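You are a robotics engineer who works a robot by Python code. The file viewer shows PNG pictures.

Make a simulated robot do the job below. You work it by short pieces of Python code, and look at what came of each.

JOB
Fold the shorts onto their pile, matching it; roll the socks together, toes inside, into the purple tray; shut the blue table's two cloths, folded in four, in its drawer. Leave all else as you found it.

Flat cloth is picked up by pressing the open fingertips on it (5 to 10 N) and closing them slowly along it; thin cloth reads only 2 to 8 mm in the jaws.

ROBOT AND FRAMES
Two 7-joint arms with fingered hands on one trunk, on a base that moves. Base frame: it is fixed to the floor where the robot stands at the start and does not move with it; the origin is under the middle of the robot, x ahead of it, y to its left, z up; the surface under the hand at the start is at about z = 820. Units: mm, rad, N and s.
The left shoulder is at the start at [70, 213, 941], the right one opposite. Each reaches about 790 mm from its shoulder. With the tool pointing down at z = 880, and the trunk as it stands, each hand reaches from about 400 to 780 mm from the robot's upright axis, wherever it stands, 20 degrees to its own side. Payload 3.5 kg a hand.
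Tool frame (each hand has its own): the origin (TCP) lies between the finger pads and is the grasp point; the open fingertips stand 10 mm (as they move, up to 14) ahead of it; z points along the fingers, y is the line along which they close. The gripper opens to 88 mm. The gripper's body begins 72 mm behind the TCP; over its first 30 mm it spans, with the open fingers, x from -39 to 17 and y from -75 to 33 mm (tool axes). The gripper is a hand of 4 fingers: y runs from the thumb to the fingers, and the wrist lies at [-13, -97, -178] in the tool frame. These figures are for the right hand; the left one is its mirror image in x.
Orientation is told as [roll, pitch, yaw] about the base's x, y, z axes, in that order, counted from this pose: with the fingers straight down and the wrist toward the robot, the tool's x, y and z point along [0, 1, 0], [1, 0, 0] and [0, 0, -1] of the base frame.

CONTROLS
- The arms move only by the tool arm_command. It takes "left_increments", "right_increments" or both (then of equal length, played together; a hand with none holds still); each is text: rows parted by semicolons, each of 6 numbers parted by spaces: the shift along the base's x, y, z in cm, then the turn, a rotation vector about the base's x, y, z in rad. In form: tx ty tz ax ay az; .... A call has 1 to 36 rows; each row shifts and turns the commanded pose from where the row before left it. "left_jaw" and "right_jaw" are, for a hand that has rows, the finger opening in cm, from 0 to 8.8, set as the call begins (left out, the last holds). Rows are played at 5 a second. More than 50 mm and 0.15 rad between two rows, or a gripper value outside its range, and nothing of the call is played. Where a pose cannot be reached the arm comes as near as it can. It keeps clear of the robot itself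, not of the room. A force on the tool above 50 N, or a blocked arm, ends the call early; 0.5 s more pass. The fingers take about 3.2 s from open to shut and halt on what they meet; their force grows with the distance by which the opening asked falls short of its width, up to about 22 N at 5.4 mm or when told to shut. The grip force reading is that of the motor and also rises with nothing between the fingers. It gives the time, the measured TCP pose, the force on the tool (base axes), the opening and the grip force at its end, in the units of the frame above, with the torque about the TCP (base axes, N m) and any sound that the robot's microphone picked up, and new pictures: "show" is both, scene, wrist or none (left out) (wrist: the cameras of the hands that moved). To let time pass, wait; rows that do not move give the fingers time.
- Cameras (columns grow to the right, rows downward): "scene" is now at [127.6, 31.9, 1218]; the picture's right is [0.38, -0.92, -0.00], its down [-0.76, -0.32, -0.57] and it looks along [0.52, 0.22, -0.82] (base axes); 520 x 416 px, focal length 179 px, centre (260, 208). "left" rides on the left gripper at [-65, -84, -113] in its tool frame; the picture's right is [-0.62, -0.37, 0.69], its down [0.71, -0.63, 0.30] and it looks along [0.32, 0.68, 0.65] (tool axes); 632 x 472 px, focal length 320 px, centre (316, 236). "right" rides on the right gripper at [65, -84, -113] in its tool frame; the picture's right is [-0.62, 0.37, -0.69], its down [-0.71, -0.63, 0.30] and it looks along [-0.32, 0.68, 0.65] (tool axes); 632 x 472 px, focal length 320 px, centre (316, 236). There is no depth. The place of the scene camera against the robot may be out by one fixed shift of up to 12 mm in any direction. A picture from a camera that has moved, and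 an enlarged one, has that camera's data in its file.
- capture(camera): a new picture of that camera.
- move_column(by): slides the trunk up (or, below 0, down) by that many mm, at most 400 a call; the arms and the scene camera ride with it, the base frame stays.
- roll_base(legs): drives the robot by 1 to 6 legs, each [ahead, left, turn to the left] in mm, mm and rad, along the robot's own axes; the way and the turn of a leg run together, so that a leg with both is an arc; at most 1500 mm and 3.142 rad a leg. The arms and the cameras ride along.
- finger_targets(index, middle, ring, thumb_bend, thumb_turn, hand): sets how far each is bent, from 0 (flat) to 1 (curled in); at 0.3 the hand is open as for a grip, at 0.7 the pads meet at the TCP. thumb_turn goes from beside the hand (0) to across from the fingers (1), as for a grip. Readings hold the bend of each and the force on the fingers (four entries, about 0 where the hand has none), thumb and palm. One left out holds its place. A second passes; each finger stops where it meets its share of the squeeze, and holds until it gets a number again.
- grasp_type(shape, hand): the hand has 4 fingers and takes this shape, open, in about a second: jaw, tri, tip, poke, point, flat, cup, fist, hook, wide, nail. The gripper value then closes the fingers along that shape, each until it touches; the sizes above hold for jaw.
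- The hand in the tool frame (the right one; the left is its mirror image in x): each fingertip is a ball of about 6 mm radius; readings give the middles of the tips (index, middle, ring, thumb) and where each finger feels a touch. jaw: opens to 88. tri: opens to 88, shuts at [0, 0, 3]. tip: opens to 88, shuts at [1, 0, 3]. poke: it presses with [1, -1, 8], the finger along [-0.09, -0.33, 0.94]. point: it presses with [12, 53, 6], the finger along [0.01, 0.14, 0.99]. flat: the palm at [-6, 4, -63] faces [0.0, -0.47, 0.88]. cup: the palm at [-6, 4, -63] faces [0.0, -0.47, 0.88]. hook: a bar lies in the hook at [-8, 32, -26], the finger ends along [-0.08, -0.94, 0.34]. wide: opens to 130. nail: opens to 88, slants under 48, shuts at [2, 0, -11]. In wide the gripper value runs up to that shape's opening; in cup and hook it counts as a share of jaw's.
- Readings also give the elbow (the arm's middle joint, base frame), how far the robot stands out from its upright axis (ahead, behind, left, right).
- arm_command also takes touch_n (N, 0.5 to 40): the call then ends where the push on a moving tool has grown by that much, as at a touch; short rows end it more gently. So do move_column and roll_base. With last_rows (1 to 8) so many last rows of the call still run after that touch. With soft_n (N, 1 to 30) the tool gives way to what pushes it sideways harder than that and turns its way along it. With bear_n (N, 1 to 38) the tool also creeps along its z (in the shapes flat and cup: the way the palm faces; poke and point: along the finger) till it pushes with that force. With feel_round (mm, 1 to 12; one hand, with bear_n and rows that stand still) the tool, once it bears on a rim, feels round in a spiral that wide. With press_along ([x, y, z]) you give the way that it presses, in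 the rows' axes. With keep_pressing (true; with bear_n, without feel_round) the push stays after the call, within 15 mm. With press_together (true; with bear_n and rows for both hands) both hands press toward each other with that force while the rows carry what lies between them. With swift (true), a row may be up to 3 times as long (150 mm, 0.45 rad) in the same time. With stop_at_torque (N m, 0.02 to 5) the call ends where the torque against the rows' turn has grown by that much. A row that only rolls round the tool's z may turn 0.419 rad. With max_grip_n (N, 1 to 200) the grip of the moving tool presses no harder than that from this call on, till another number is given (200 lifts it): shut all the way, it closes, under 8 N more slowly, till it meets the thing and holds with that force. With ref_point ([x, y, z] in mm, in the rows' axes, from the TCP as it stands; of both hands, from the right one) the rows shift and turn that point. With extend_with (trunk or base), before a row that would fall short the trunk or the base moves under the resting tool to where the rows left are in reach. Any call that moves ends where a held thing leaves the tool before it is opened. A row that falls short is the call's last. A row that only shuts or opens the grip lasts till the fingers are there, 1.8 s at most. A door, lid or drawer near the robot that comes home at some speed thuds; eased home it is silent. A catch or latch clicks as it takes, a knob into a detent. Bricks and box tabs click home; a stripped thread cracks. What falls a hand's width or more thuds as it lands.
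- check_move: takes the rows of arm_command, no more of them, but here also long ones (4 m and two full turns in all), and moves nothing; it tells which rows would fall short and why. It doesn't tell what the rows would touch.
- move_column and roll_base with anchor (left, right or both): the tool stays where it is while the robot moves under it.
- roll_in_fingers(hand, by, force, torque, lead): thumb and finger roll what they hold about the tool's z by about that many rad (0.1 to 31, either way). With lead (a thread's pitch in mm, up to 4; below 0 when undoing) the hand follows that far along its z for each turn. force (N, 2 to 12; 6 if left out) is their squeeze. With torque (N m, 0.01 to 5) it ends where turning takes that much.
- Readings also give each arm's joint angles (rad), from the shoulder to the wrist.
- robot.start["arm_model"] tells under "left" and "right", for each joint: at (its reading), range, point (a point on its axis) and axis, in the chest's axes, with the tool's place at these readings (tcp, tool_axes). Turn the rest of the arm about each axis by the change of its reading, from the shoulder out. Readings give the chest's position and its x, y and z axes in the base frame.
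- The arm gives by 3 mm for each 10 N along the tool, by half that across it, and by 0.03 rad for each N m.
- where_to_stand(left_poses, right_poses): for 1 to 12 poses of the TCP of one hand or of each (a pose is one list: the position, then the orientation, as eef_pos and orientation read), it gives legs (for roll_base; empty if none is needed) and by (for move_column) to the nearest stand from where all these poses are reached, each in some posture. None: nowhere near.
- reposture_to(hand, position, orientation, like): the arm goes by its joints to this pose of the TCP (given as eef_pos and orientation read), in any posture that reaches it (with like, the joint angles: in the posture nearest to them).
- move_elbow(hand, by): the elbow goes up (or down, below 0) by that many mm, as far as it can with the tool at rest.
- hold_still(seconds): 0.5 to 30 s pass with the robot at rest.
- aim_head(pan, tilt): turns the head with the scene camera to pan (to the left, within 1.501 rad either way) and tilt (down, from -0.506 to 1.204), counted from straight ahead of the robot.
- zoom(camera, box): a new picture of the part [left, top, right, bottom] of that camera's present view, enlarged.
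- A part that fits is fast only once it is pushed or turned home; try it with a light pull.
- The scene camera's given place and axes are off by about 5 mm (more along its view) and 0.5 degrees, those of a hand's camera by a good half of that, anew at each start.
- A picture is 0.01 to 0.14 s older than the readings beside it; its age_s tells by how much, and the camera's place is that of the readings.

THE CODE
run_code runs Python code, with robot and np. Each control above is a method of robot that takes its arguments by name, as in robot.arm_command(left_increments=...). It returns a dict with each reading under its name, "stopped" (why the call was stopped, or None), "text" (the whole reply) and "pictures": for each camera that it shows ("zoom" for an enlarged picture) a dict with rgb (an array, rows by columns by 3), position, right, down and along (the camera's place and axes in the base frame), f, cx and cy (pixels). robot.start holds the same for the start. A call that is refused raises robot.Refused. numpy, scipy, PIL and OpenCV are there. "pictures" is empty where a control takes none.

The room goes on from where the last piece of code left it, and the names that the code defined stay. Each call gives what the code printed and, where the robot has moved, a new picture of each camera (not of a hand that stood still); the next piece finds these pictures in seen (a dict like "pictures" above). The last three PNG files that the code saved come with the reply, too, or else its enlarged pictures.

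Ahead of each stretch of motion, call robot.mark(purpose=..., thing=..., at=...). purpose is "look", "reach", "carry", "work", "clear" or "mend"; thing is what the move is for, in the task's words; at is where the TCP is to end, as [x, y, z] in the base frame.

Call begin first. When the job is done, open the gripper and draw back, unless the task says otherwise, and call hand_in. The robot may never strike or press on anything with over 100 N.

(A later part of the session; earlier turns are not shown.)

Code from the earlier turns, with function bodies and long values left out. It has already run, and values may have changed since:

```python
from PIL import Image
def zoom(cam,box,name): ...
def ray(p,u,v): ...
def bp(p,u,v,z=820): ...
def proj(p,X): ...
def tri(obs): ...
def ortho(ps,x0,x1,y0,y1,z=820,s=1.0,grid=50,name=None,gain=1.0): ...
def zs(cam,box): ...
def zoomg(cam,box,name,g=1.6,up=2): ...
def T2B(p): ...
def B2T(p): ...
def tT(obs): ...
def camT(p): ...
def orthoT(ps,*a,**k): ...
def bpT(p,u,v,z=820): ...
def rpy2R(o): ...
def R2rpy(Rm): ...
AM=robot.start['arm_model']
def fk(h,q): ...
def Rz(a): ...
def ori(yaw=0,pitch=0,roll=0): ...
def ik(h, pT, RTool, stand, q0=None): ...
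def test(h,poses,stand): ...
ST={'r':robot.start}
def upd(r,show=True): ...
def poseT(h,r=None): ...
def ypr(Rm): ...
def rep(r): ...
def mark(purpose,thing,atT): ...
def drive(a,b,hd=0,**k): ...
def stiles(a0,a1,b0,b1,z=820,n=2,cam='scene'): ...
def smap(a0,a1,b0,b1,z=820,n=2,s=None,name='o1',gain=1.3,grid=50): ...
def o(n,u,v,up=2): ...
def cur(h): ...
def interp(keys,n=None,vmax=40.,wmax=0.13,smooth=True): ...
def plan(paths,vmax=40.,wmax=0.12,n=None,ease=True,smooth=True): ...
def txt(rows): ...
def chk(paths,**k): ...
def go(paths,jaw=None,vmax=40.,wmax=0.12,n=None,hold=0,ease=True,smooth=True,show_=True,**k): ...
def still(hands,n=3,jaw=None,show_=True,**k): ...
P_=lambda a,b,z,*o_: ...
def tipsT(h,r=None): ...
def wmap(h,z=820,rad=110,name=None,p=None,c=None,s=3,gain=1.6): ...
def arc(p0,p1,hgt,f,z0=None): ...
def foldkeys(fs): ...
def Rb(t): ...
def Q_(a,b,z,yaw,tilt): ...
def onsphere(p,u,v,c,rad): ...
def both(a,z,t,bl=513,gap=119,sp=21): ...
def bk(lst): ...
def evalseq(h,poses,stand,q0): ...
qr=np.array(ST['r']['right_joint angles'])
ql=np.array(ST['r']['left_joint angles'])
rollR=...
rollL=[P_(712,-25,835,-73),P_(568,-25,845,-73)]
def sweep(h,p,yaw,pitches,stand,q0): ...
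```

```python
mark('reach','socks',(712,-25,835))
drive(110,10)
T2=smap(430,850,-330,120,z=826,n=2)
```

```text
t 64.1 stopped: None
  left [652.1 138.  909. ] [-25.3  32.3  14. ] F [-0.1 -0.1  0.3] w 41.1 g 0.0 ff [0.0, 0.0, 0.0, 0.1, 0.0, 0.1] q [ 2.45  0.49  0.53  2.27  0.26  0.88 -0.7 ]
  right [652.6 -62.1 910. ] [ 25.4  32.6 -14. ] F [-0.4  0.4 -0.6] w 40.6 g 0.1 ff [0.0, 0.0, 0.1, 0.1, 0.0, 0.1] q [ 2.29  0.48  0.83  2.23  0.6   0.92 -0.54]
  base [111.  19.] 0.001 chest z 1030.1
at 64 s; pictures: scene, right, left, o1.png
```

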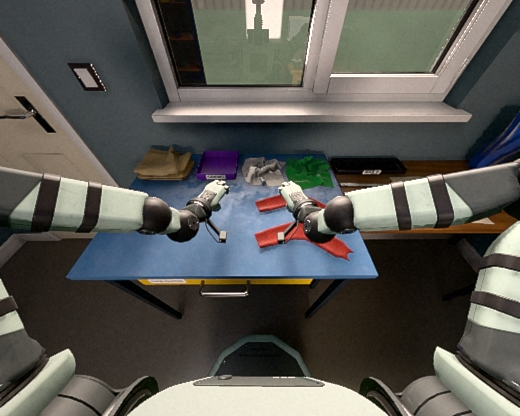

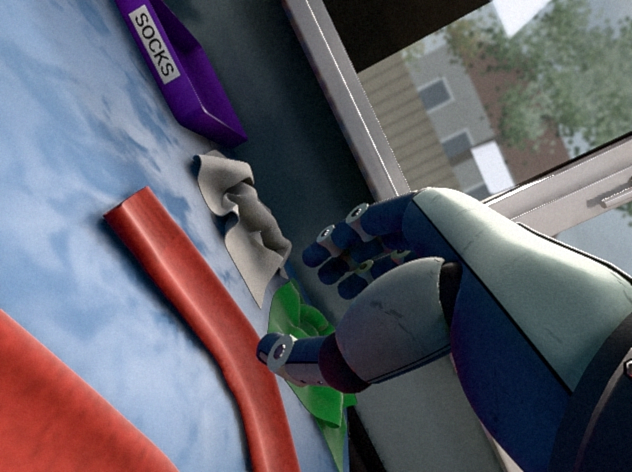

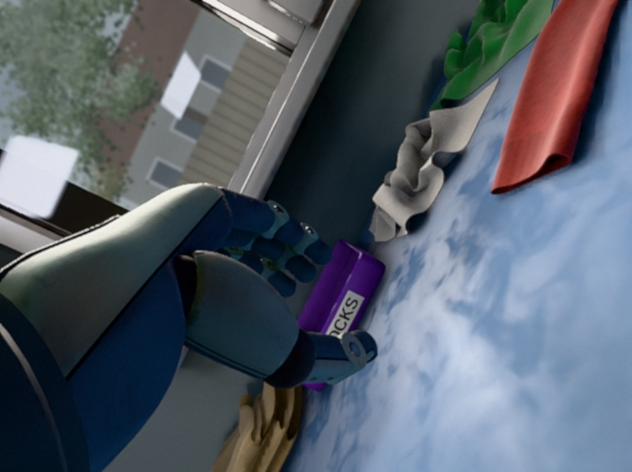

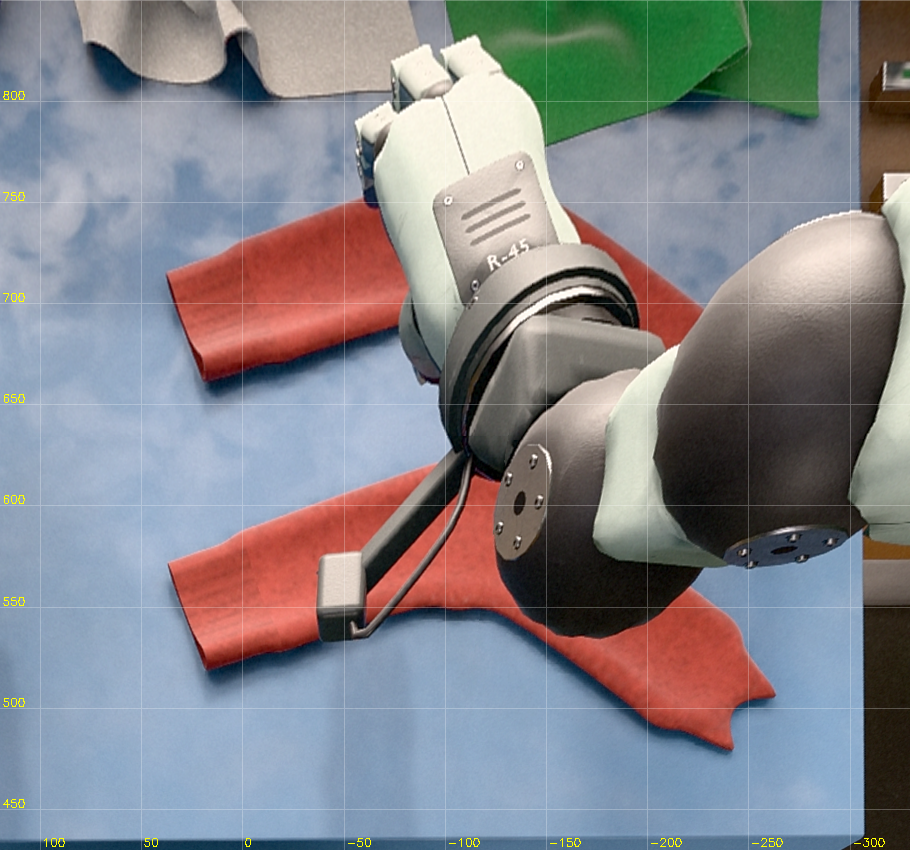

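```python
k={'left':[P_(690,20,885,-60,10),P_(700,-22,845,-74)],'right':[P_(665,-170,885,48,10),P_(670,-200,845,55)]}
r=chk({'left':k['left']+[P_(556,-35,880,-74)],'right':k['right']+[P_(534,-190,880,55)]})
go(k,jaw={'left':30,'right':30},vmax=30,show_=False)
still(['left','right'],n=6,bear_n=5)
Image.fromarray(np.hstack([wmap('left',rad=90,z=824),wmap('right',rad=90,z=824)])).save('w.png')
```

```text
15 rows: every row is in reach
left fingertips at the last pose, as now bent (base frame): [[561.0, 15.0, 878.0], [574.0, 21.0, 878.0], [587.0, 26.0, 881.0], [544.0, 65.0, 879.0]]
right fingertips at the last pose, as now bent (base frame): [[563.0, -90.0, 877.0], [575.0, -96.0, 877.0], [588.0, -102.0, 880.0], [543.0, -139.0, 878.0]]
t 69.2 stopped: None
  left [699.9 -23.3 835.1] [-74.   -0.   -0.1] F [0.  0.3 0.4] w 30.6 g 0.0 ff [0.0, 0.0, 0.0, 0.0, 0.1, 0.0] q [ 2.02  0.02  0.61  1.16 -0.03 -0.63 -1.09]
  right [ 670.3 -200.7  833.8] [55.1  0.2  0.1] F [-1.   0.3  2.6] w 30.0 g 0.1 ff [0.0, 0.0, 0.1, 0.1, 0.1, 0.0] q [ 2.23  0.7   0.54  1.6   0.26 -0.48 -1.41]
  base [111.  19.] 0.001 chest z 1030.2
  > left joints allow a turn about the tool's z of: [0.524, -1.571]
  > right joints allow a turn about the tool's z of: [2.793, -3.316]
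at 69 s; pictures: scene, right, left, w.png
```

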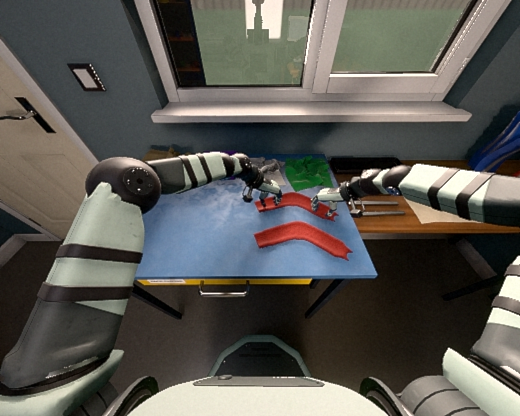

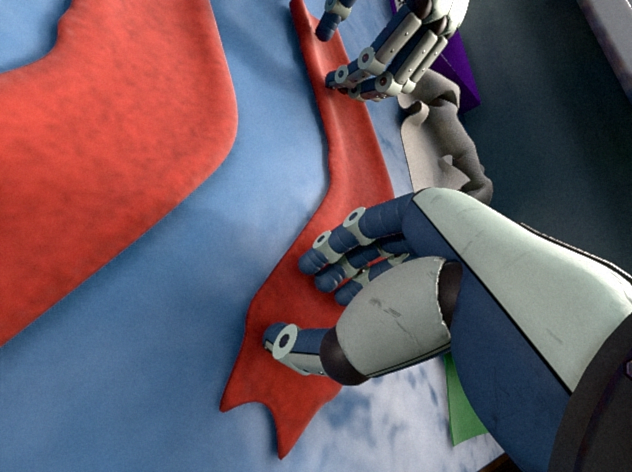

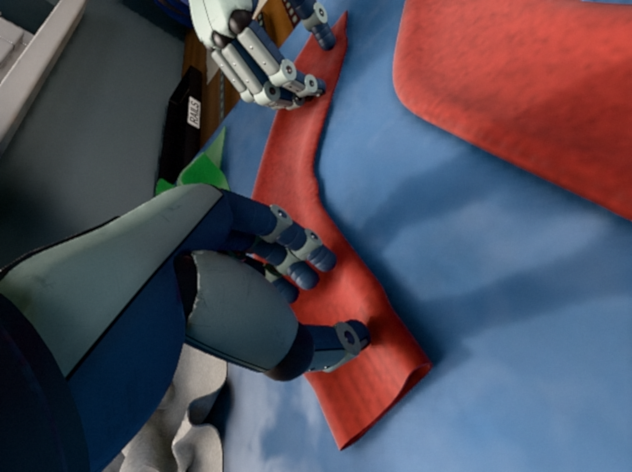

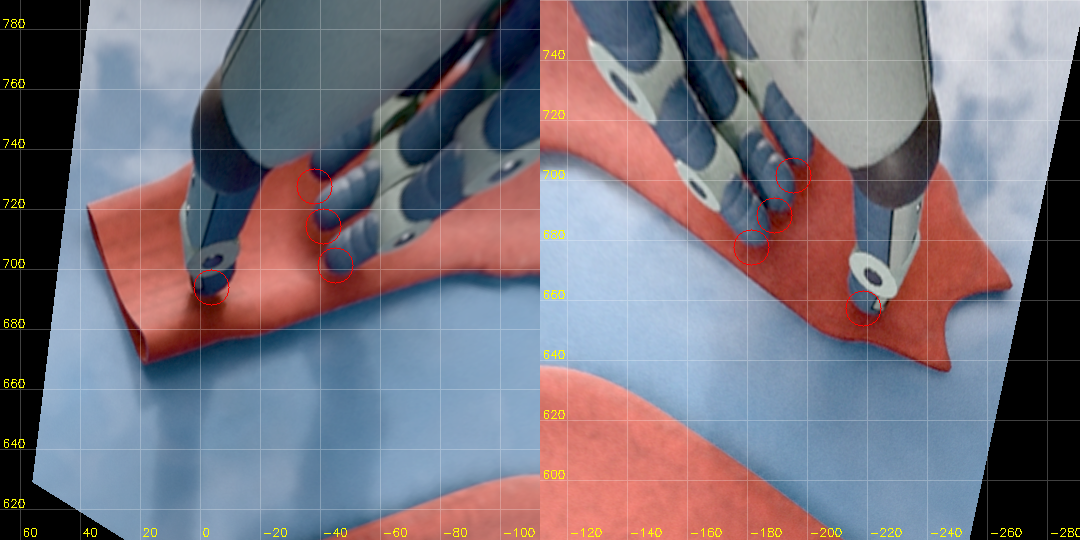

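```python
still(['left','right'],n=5,bear_n=6,show_=False)
def along_y(h,d):
    p,Rm=poseT(h); y=Rm[:,1].copy(); y[2]=0; return (p+y/np.linalg.norm(y)*d,Rm)
pre={h:poseT(h) for h in('left','right')}
print(pre['left'][0],pre['right'][0],ST['r']['left_wrist_force'],ST['r']['right_wrist_force'])
go({h:[along_y(h,12)] for h in('left','right')},n=6,ease=False,hold=2,jaw={'left':0,'right':0},bear_n=6,max_grip_n=14)
T2=smap(430,850,-330,120,z=826,n=2)
```

```text
[699.68266999 -23.57034833 828.        ] [ 670.24294869 -200.80077125  833.8       ] [-0.6, 0.3, 6.3] [-0.1, -0.6, 6.5]
t 72.7 stopped: None
  left [702.5 -35.2 828.7] [-74.    0.1   0.1] F [-1.   0.3  6.5] w 0.0 g 13.9 ff [0.0, 0.0, 0.1, 0.2, 0.1, 0.0] q [ 1.99 -0.01  0.61  1.1  -0.03 -0.63 -1.08]
  right [ 676.8 -190.6  834.2] [55.1  0.2 -0. ] F [-1.1  0.2  5.4] w 0.0 g 14.2 ff [0.0, 0.0, 0.0, 0.1, 0.1, 0.1] q [ 2.21  0.67  0.56  1.57  0.26 -0.48 -1.39]
  base [111.  19.] 0.001 chest z 1030.2
  > left joints allow a turn about the tool's z of: [0.524, -1.571]
  > right joints allow a turn about the tool's z of: [2.618, -1.745]
at 73 s; pictures: scene, right, left, o1.png
```

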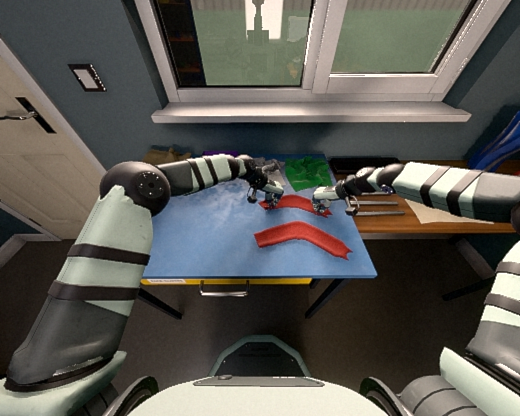

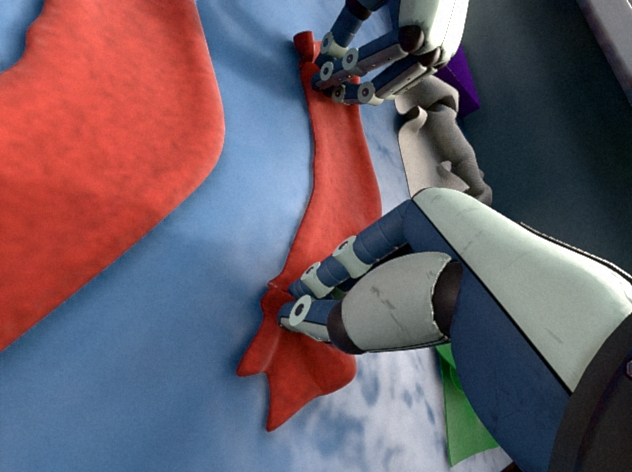

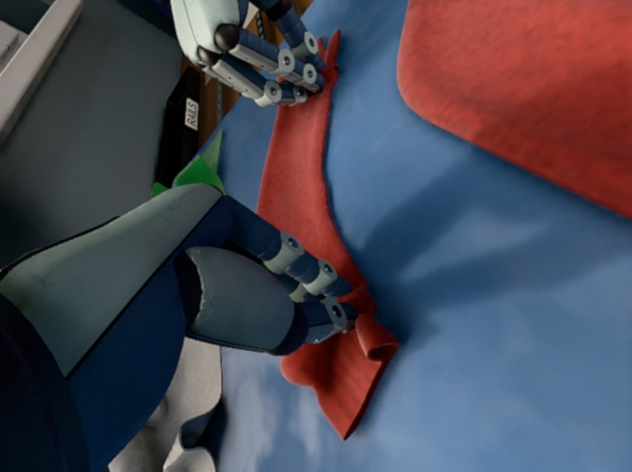

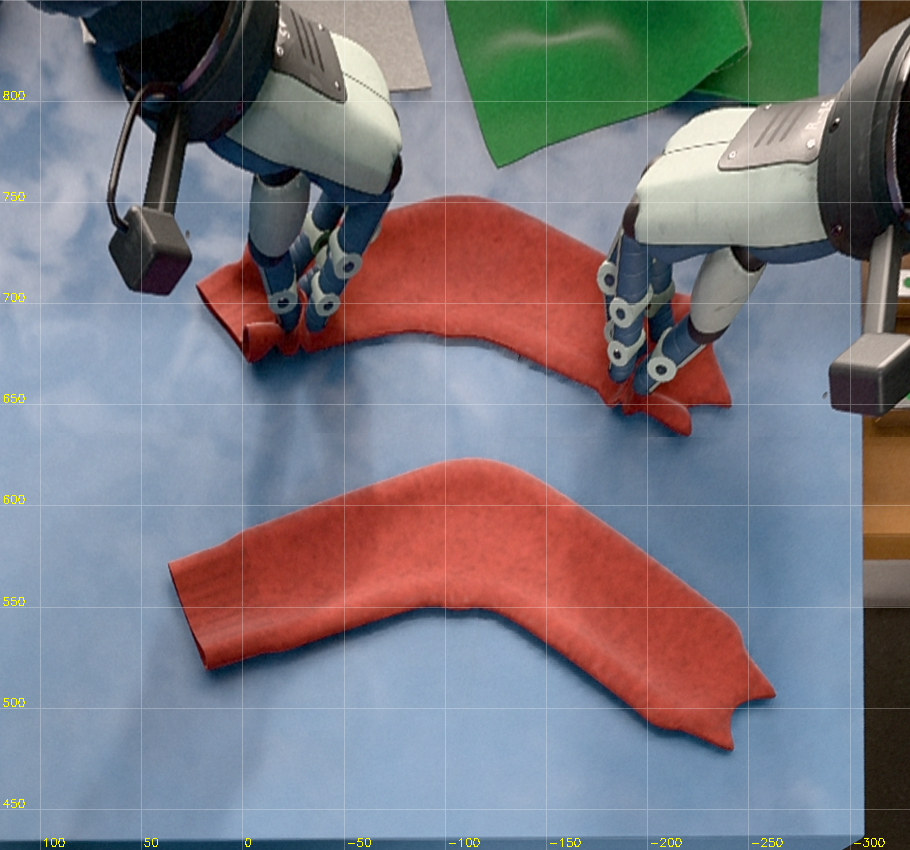

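```python
def sh(h,lst):
    p,Rm=poseT(h); return [(p+np.array(d,float),Rm) for d in lst]
mark('carry','socks',(560,-35,838))
path=[(-10,0,35),(-70,0,55),(-130,-1,42),(-141,-1,16)]
go({h:sh(h,path) for h in('left','right')},vmax=22)
T2=smap(430,750,-330,120,z=828,n=2)
```

```text
t 75.8 stopped: None
  left [561.4 -35.8 841.8] [-74.1  -0.1   0.1] F [0.2 0.2 0.5] w 0.0 g 14.0 ff [0.0, 0.1, 0.0, 0.0, 0.1, 0.0] q [ 2.31  0.11  0.67  1.85  0.02 -0.22 -0.99]
  right [ 535.3 -192.   846.8] [55.1 -0.   0. ] F [-0.6  0.4 -0.1] w 0.0 g 14.5 ff [0.0, 0.1, 0.0, 0.0, 0.1, 0.0] q [ 2.62  0.98  0.39  2.2   0.44 -0.22 -1.4 ]
  base [111.  19.] 0.001 chest z 1030.2
  > left joints allow a turn about the tool's z of: [2.094, -1.222]
  > right joints allow a turn about the tool's z of: [4.712, -2.443]
at 76 s; pictures: scene, right, left, o1.png
```

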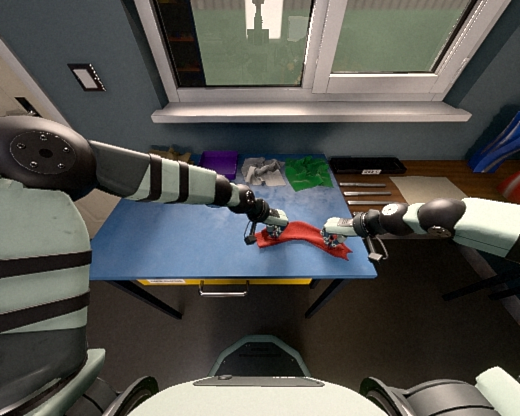

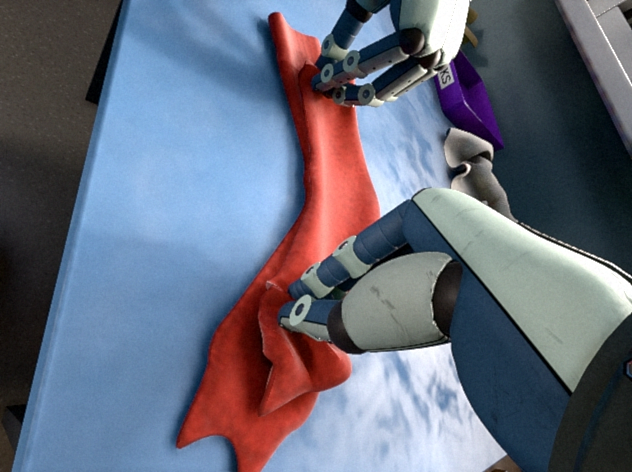

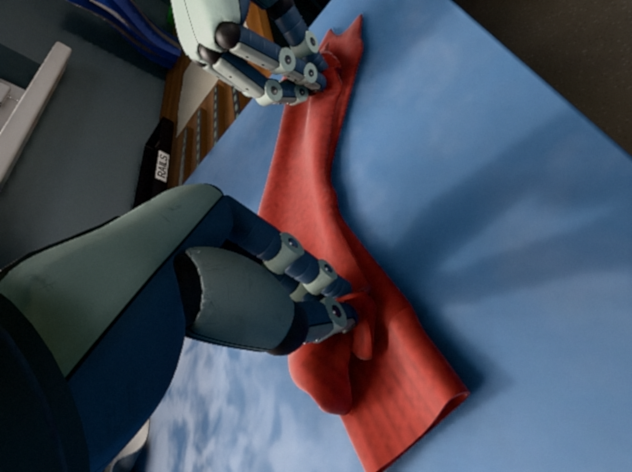

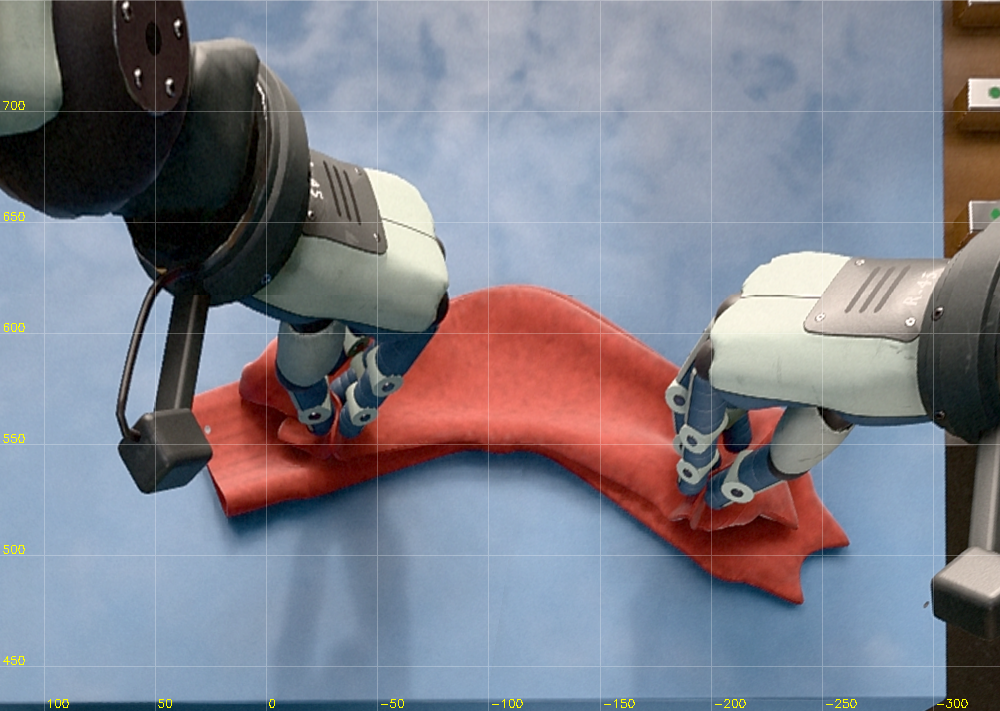

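```python
zoomg('left',[250,250,480,460],'l4',g=1.6,up=1.6)
zoomg('right',[170,240,400,470],'r2',g=1.4,up=1.6)
zoomg('right',[240,0,400,140],'r3',g=1.4,up=1.6)
```

```text
at 76 s; pictures: l4.png, r2.png, r3.png
```

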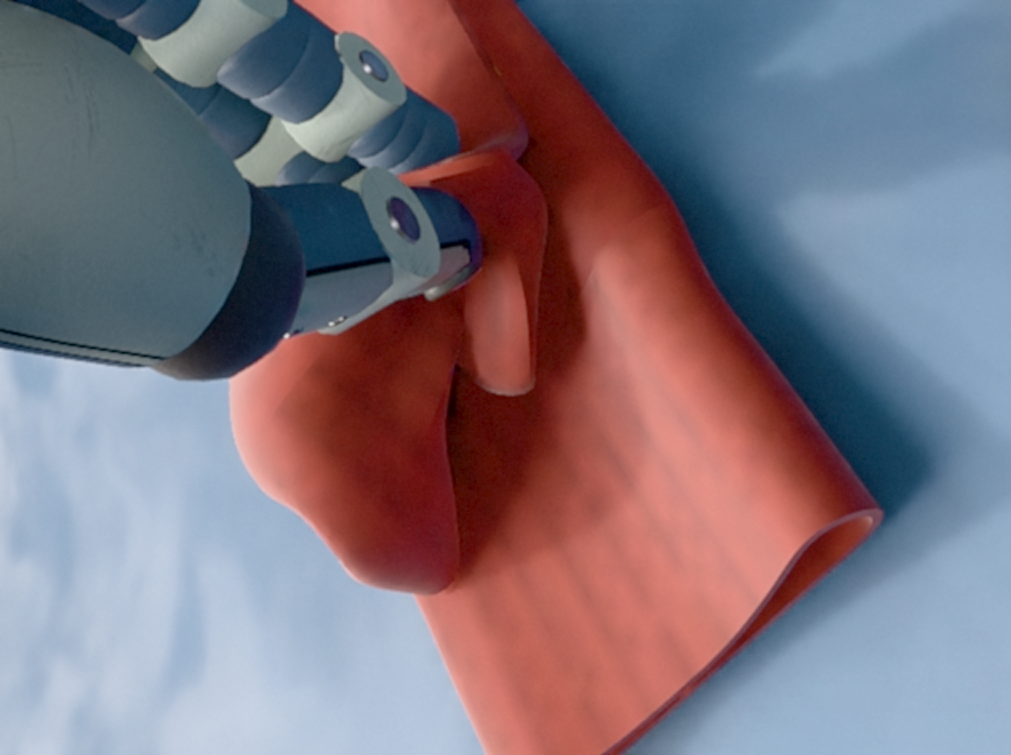

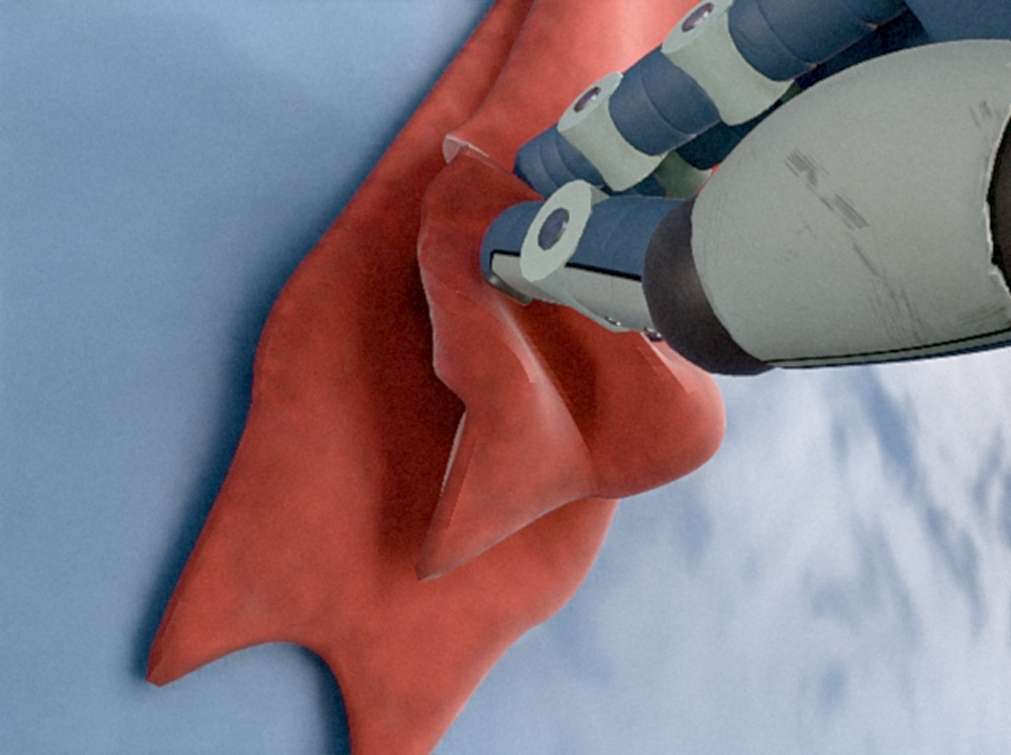

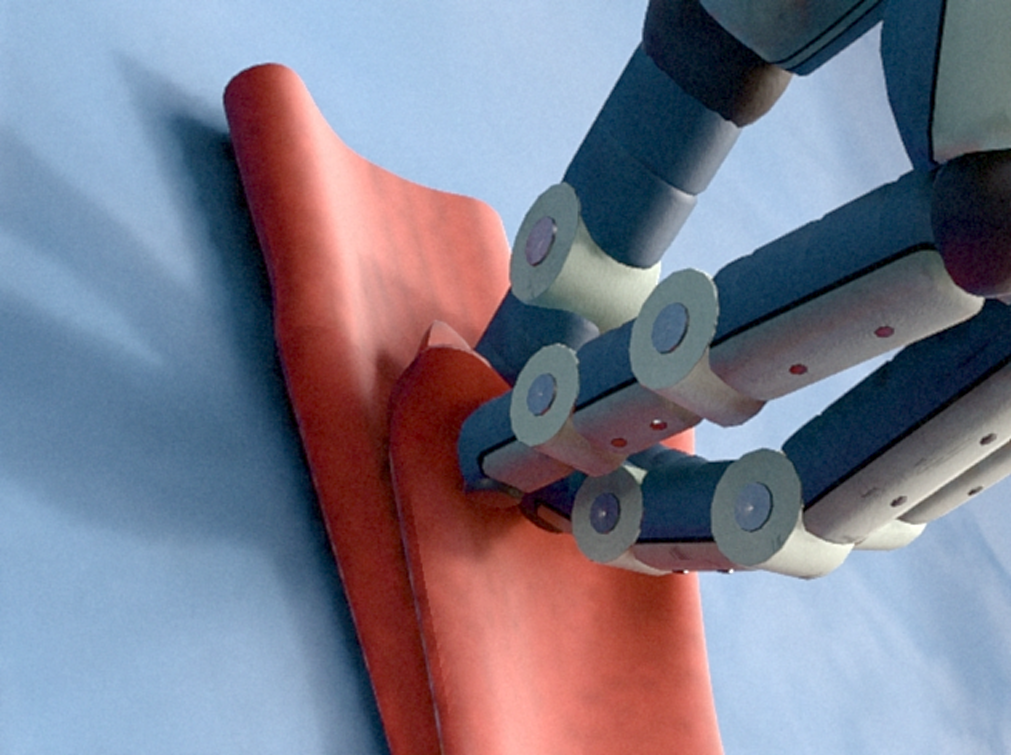

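```python
go({h:sh(h,[(-7,0,-7)]) for h in('left','right')},n=2,show_=False)
mark('clear','socks',(550,-15,860))
go({h:[along_y(h,-16)] for h in('left','right')},n=7,ease=False,jaw={'left':36,'right':36})
T2=smap(430,750,-330,120,z=828,n=2)
```

```text
t 78.4 stopped: None
  left [550.9 -20.4 834.4] [-74.1  -0.1   0.1] F [-0.  -0.3  0.4] w 36.7 g 0.2 ff [0.0, 0.1, 0.0, 0.0, 0.0, 0.1] q [ 2.32  0.15  0.64  1.92  0.01 -0.18 -1.02]
  right [ 519.9 -205.   839.5] [55.1 -0.   0. ] F [-0.6  0.2  0.1] w 35.8 g 0.0 ff [0.0, 0.0, 0.0, 0.0, 0.1, 0.1] q [ 2.69  1.05  0.32  2.24  0.47 -0.22 -1.45]
  base [111.  19.] 0.001 chest z 1030.2
  > left joints allow a turn about the tool's z of: [2.094, -1.222]
  > right joints allow a turn about the tool's z of: [4.712, -2.443]
at 78 s; pictures: scene, right, left, o1.png
```

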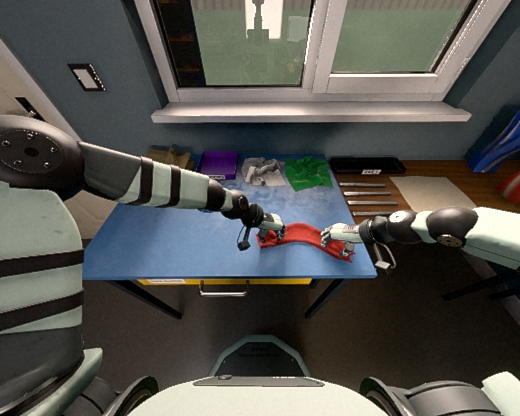

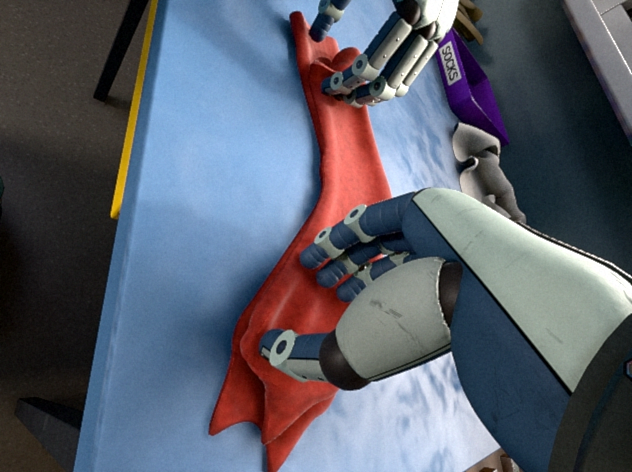

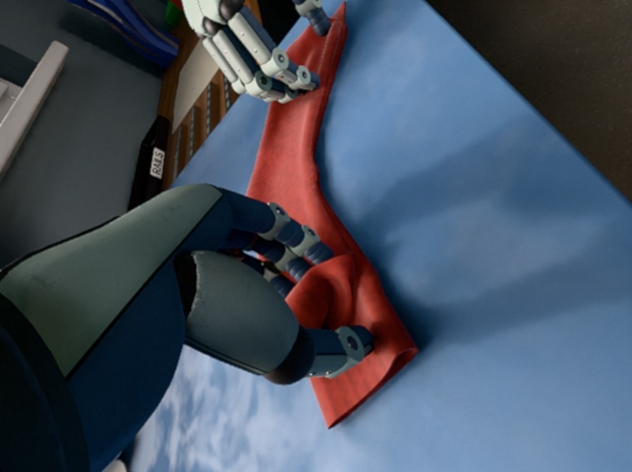

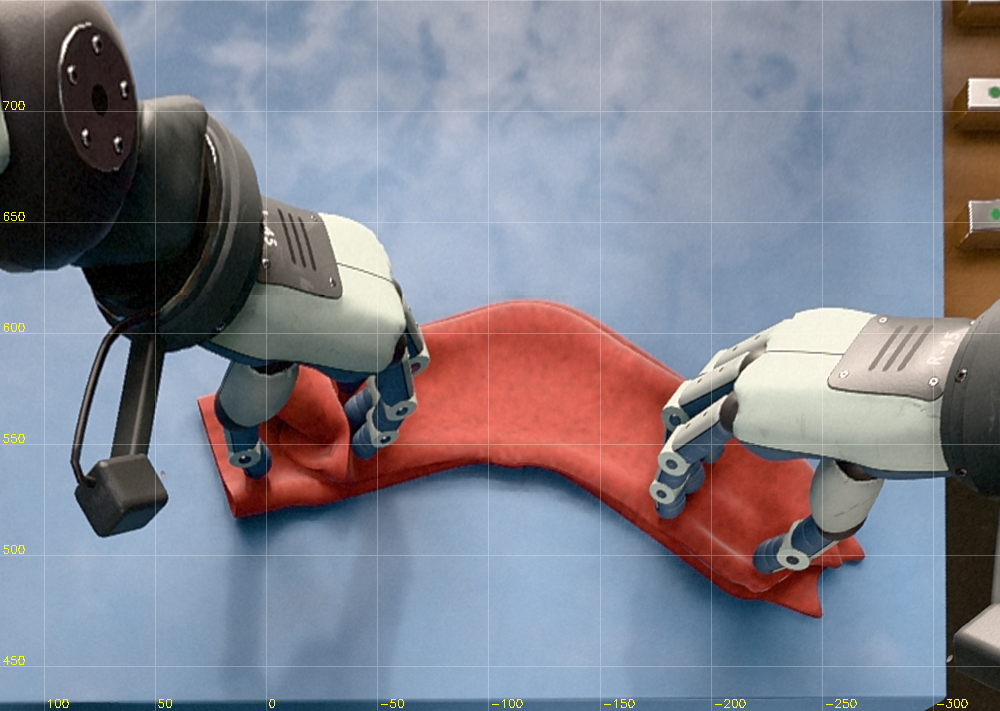

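```python
zoomg('left',[250,220,440,430],'l4',g=1.7,up=1.6)
zoomg('right',[270,0,400,120],'r3',g=1.5,up=1.6)
zoomg('scene',[250,220,295,256],'z11',g=1.5)
```

```text
at 78 s; pictures: l4.png, r3.png, z11.png
```

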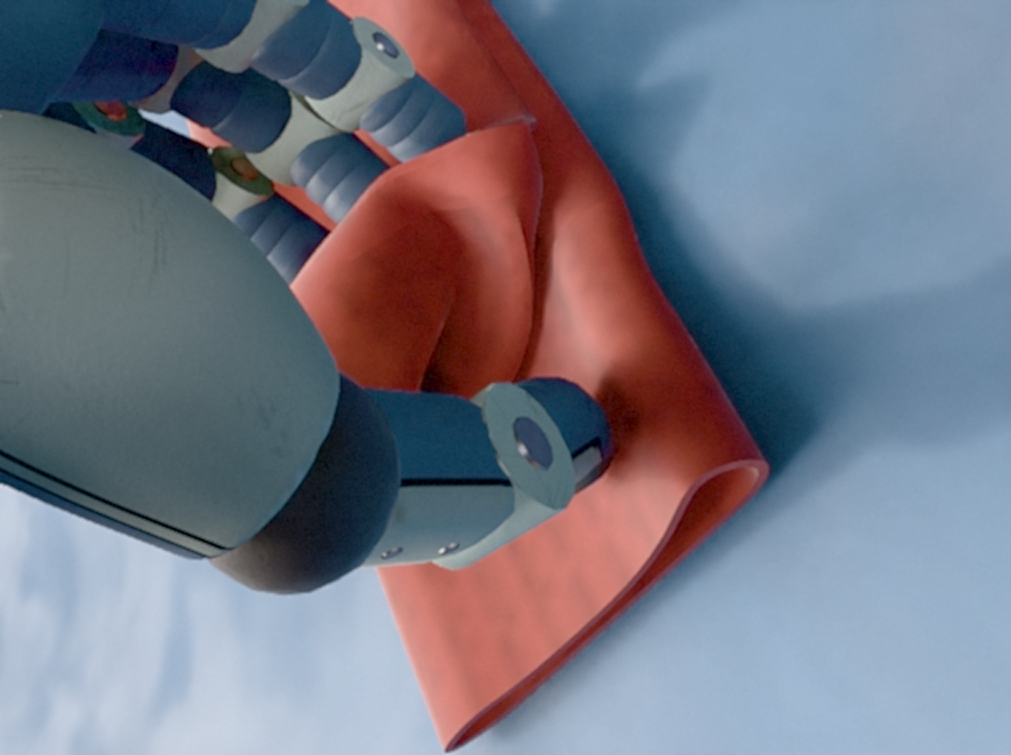

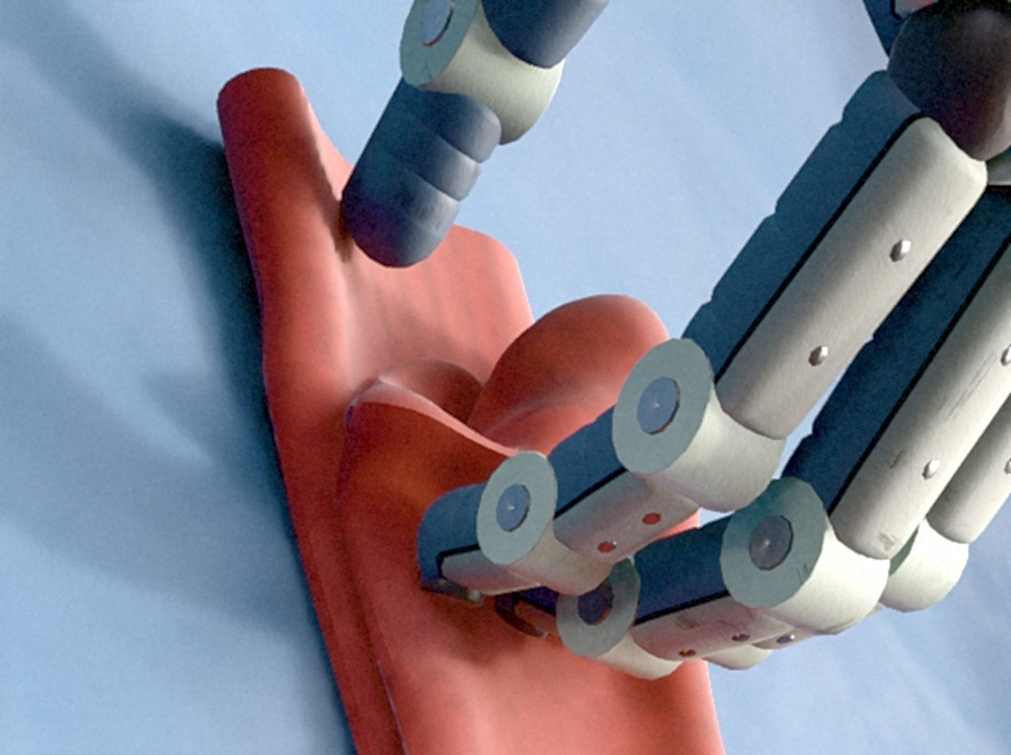

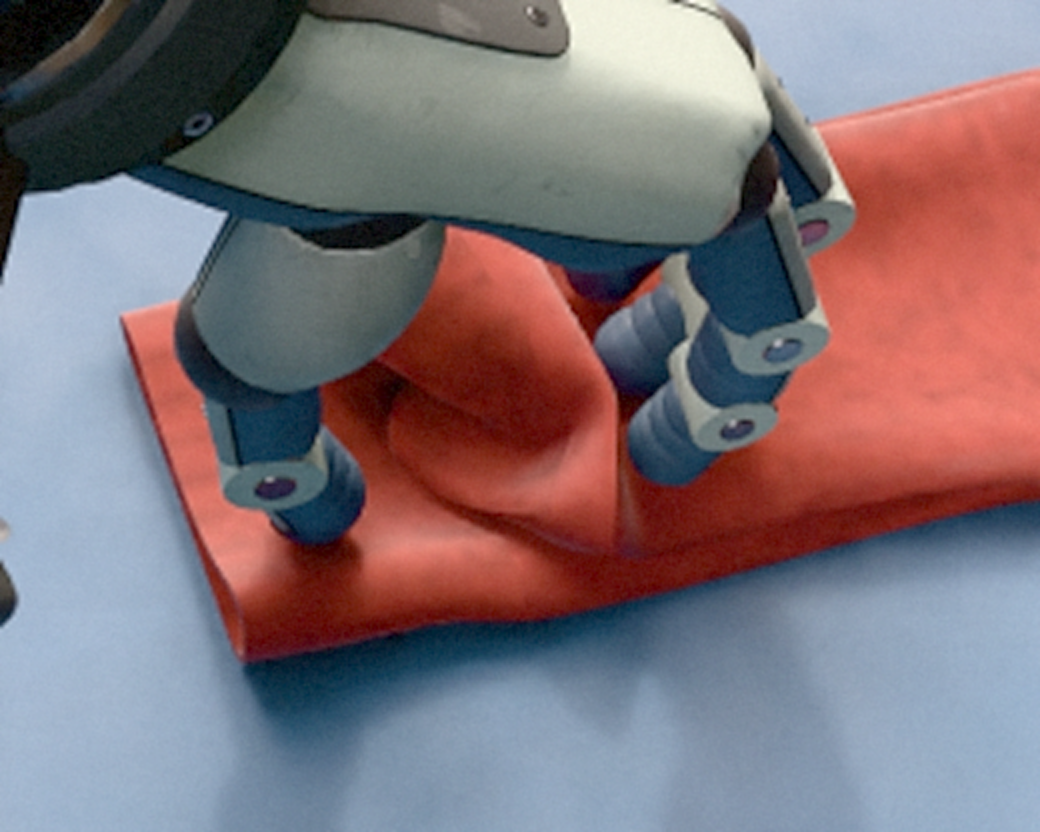

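```python
go({'left':[P_(551,-18,852,-74),P_(548,-8,875,-74)],'right':[P_(519,-206,856,55),P_(505,-240,872,55,20)]},vmax=20)
T2=smap(430,700,-330,120,z=828,n=2)
zoomg('left',[220,180,440,400],'l4',g=1.7,up=1.6)
```

```text
t 79.8 stopped: None
  left [547.3  -8.2 875.4] [-74.1   0.3   0. ] F [0.  0.1 0.5] w 36.7 g 0.2 ff [0.0, 0.1, 0.1, 0.0, 0.0, 0.0] q [ 2.43  0.22  0.65  1.96  0.02 -0.26 -1.  ]
  right [ 504.6 -239.9  872. ] [54.9 20.1  0. ] F [-0.7  0.4 -0.2] w 35.9 g 0.1 ff [0.1, 0.1, 0.1, 0.0, 0.1, 0.0] q [ 2.91  1.86  0.57  2.24  1.04 -0.32 -1.82]
  base [111.  19.] 0.001 chest z 1030.3
  > left joints allow a turn about the tool's z of: [2.269, -1.396]
  > right joints allow a turn about the tool's z of: [0.698, -2.269]
at 80 s; pictures: scene, right, left, o1.png, l4.png
```

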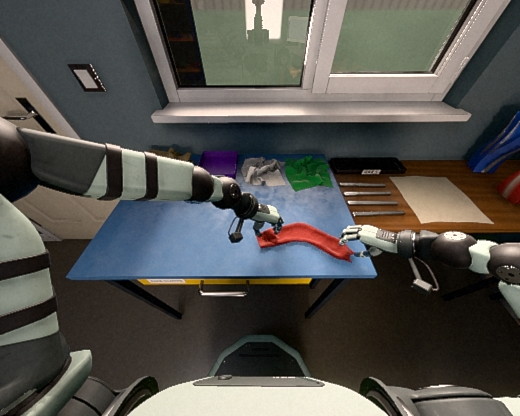

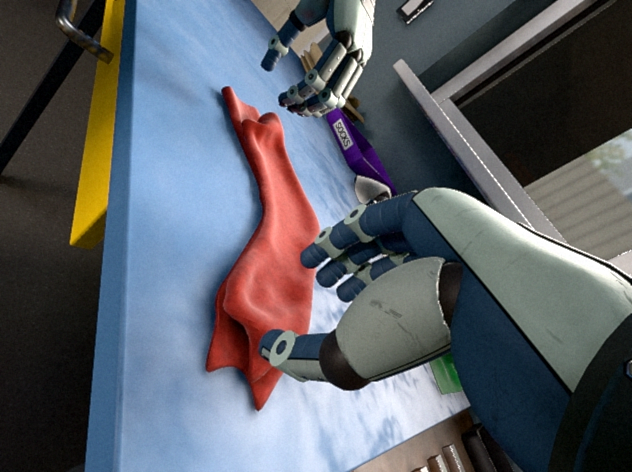

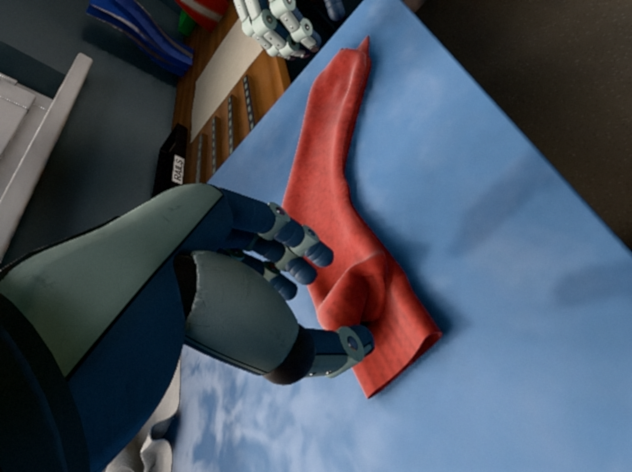

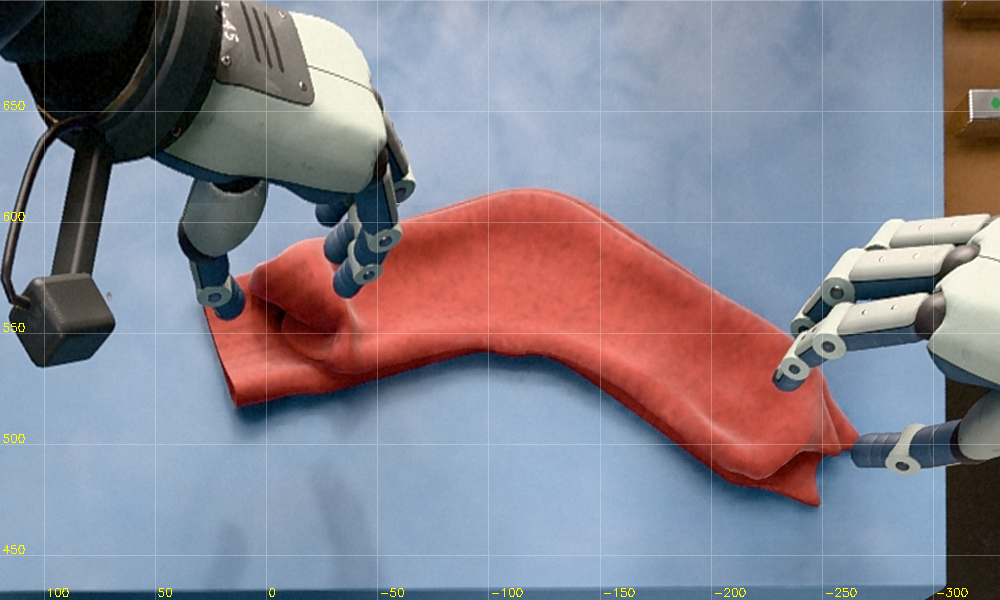

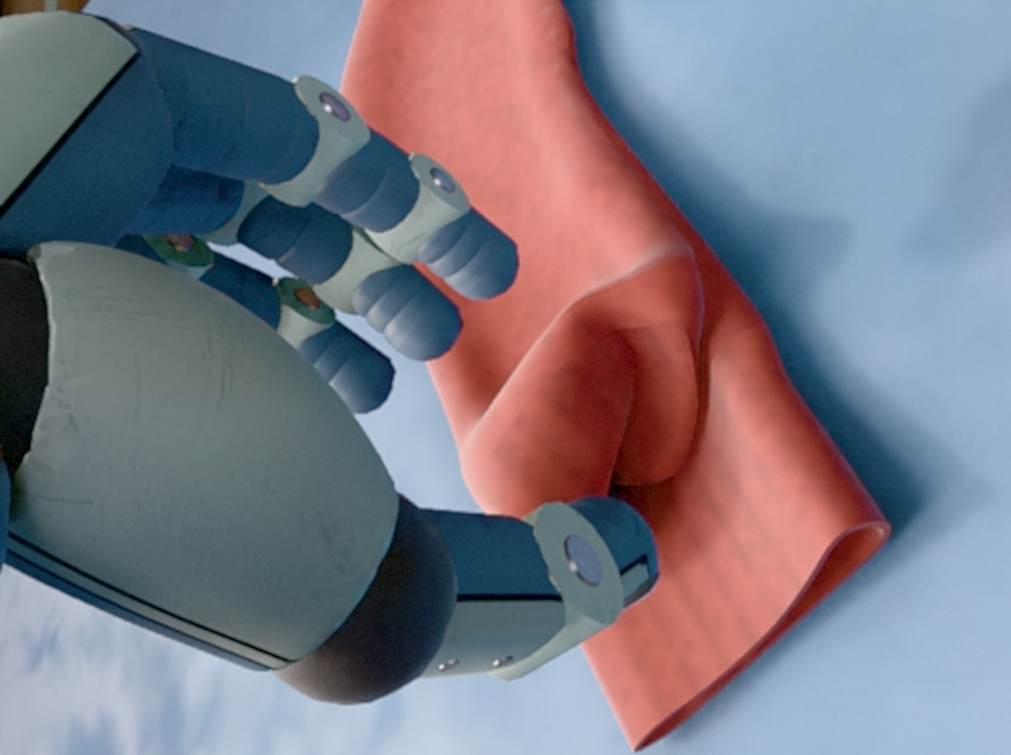

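```python
mark('work','socks',(535,55,842))
go({'left':[P_(553,-26,858,-74,-12),P_(553,-28,841,-74,-15),P_(546,0,840,-74,-15),P_(533,52,840,-74,-15),P_(530,85,880,-70,-5)]},vmax=13)
T2=smap(430,700,-330,120,z=828,n=2)
```

```text
t 83.5 stopped: None
  left [529.9  85.1 880.2] [-69.8  -5.1   0. ] F [-0.1  0.1  0.1] w 36.7 g 0.1 ff [0.1, 0.0, 0.1, 0.0, 0.0, 0.1] q [ 2.59  0.37  0.48  2.12  0.08 -0.33 -1.07]
  right [ 505.  -240.1  872.2] [54.9 20.  -0. ] F [-0.6  0.1 -0.1] w 35.9 g 0.1 ff [0.0, 0.1, 0.0, 0.0, 0.1, 0.0] q [ 2.91  1.85  0.56  2.24  1.04 -0.32 -1.82]
  base [111.  19.] 0.001 chest z 1030.8
  > left joints allow a turn about the tool's z of: [2.269, -1.745]
at 83 s; pictures: scene, left, o1.png
```

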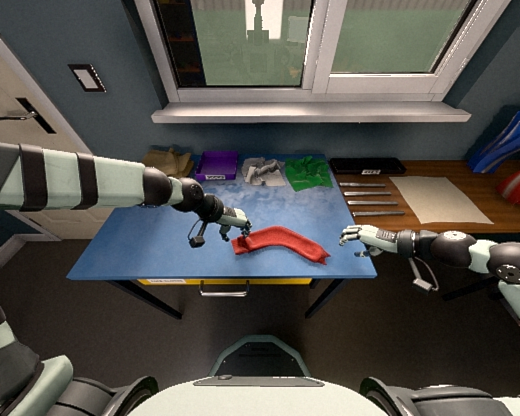

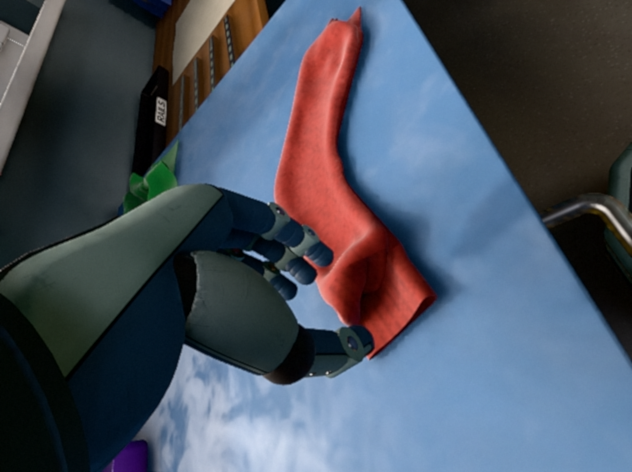

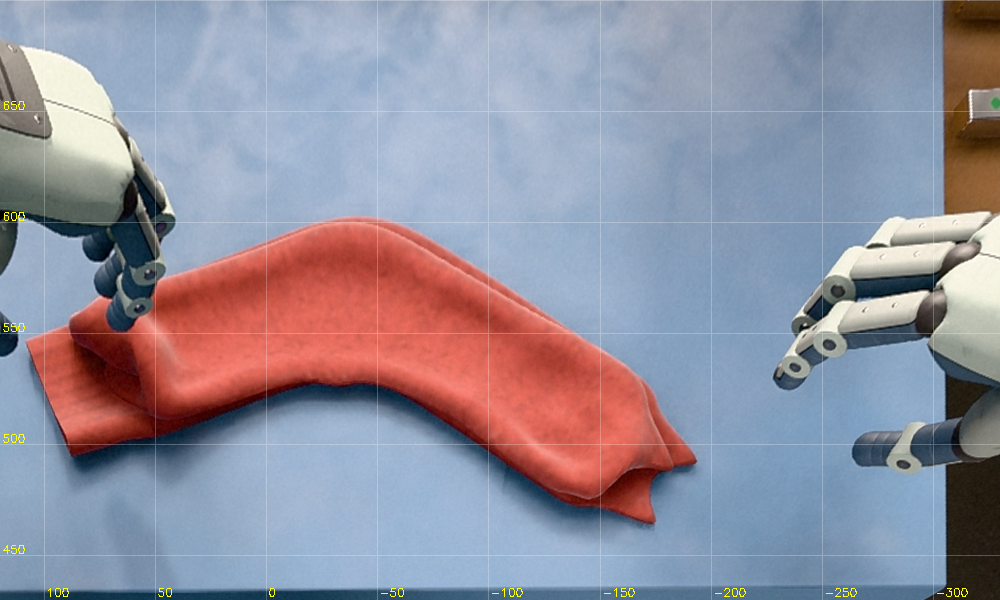

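```python
mark('reach','socks',(494,-160,834))
go({'right':[P_(494,-161,856,56,6)]},jaw={'right':36},vmax=30)
wmap('right',rad=70,z=826,name='w',s=5)
print(tipsT('right').round())
```

```text
t 84.6 stopped: None
  left [529.3  84.7 880.4] [-69.8  -5.2   0. ] F [0.1 0.1 0.2] w 36.7 g 0.2 ff [0.0, 0.0, 0.0, 0.0, 0.0, 0.0] q [ 2.6   0.37  0.49  2.12  0.08 -0.33 -1.07]
  right [ 493.1 -160.7  856.4] [55.7  6.   0.3] F [-1.1 -0.1 -0.2] w 35.9 g 0.0 ff [0.0, 0.0, 0.0, 0.0, 0.0, 0.0] q [ 2.6   1.21  0.58  2.4   0.59 -0.1  -1.37]
  base [111.  19.] 0.001 chest z 1029.6
  > right joints allow a turn about the tool's z of: [0.349, -2.443]
[[ 502. -138.  857.]
 [ 514. -145.  856.]
 [ 526. -154.  858.]
 [ 480. -181.  852.]]
at 85 s; pictures: scene, right, w.png
```

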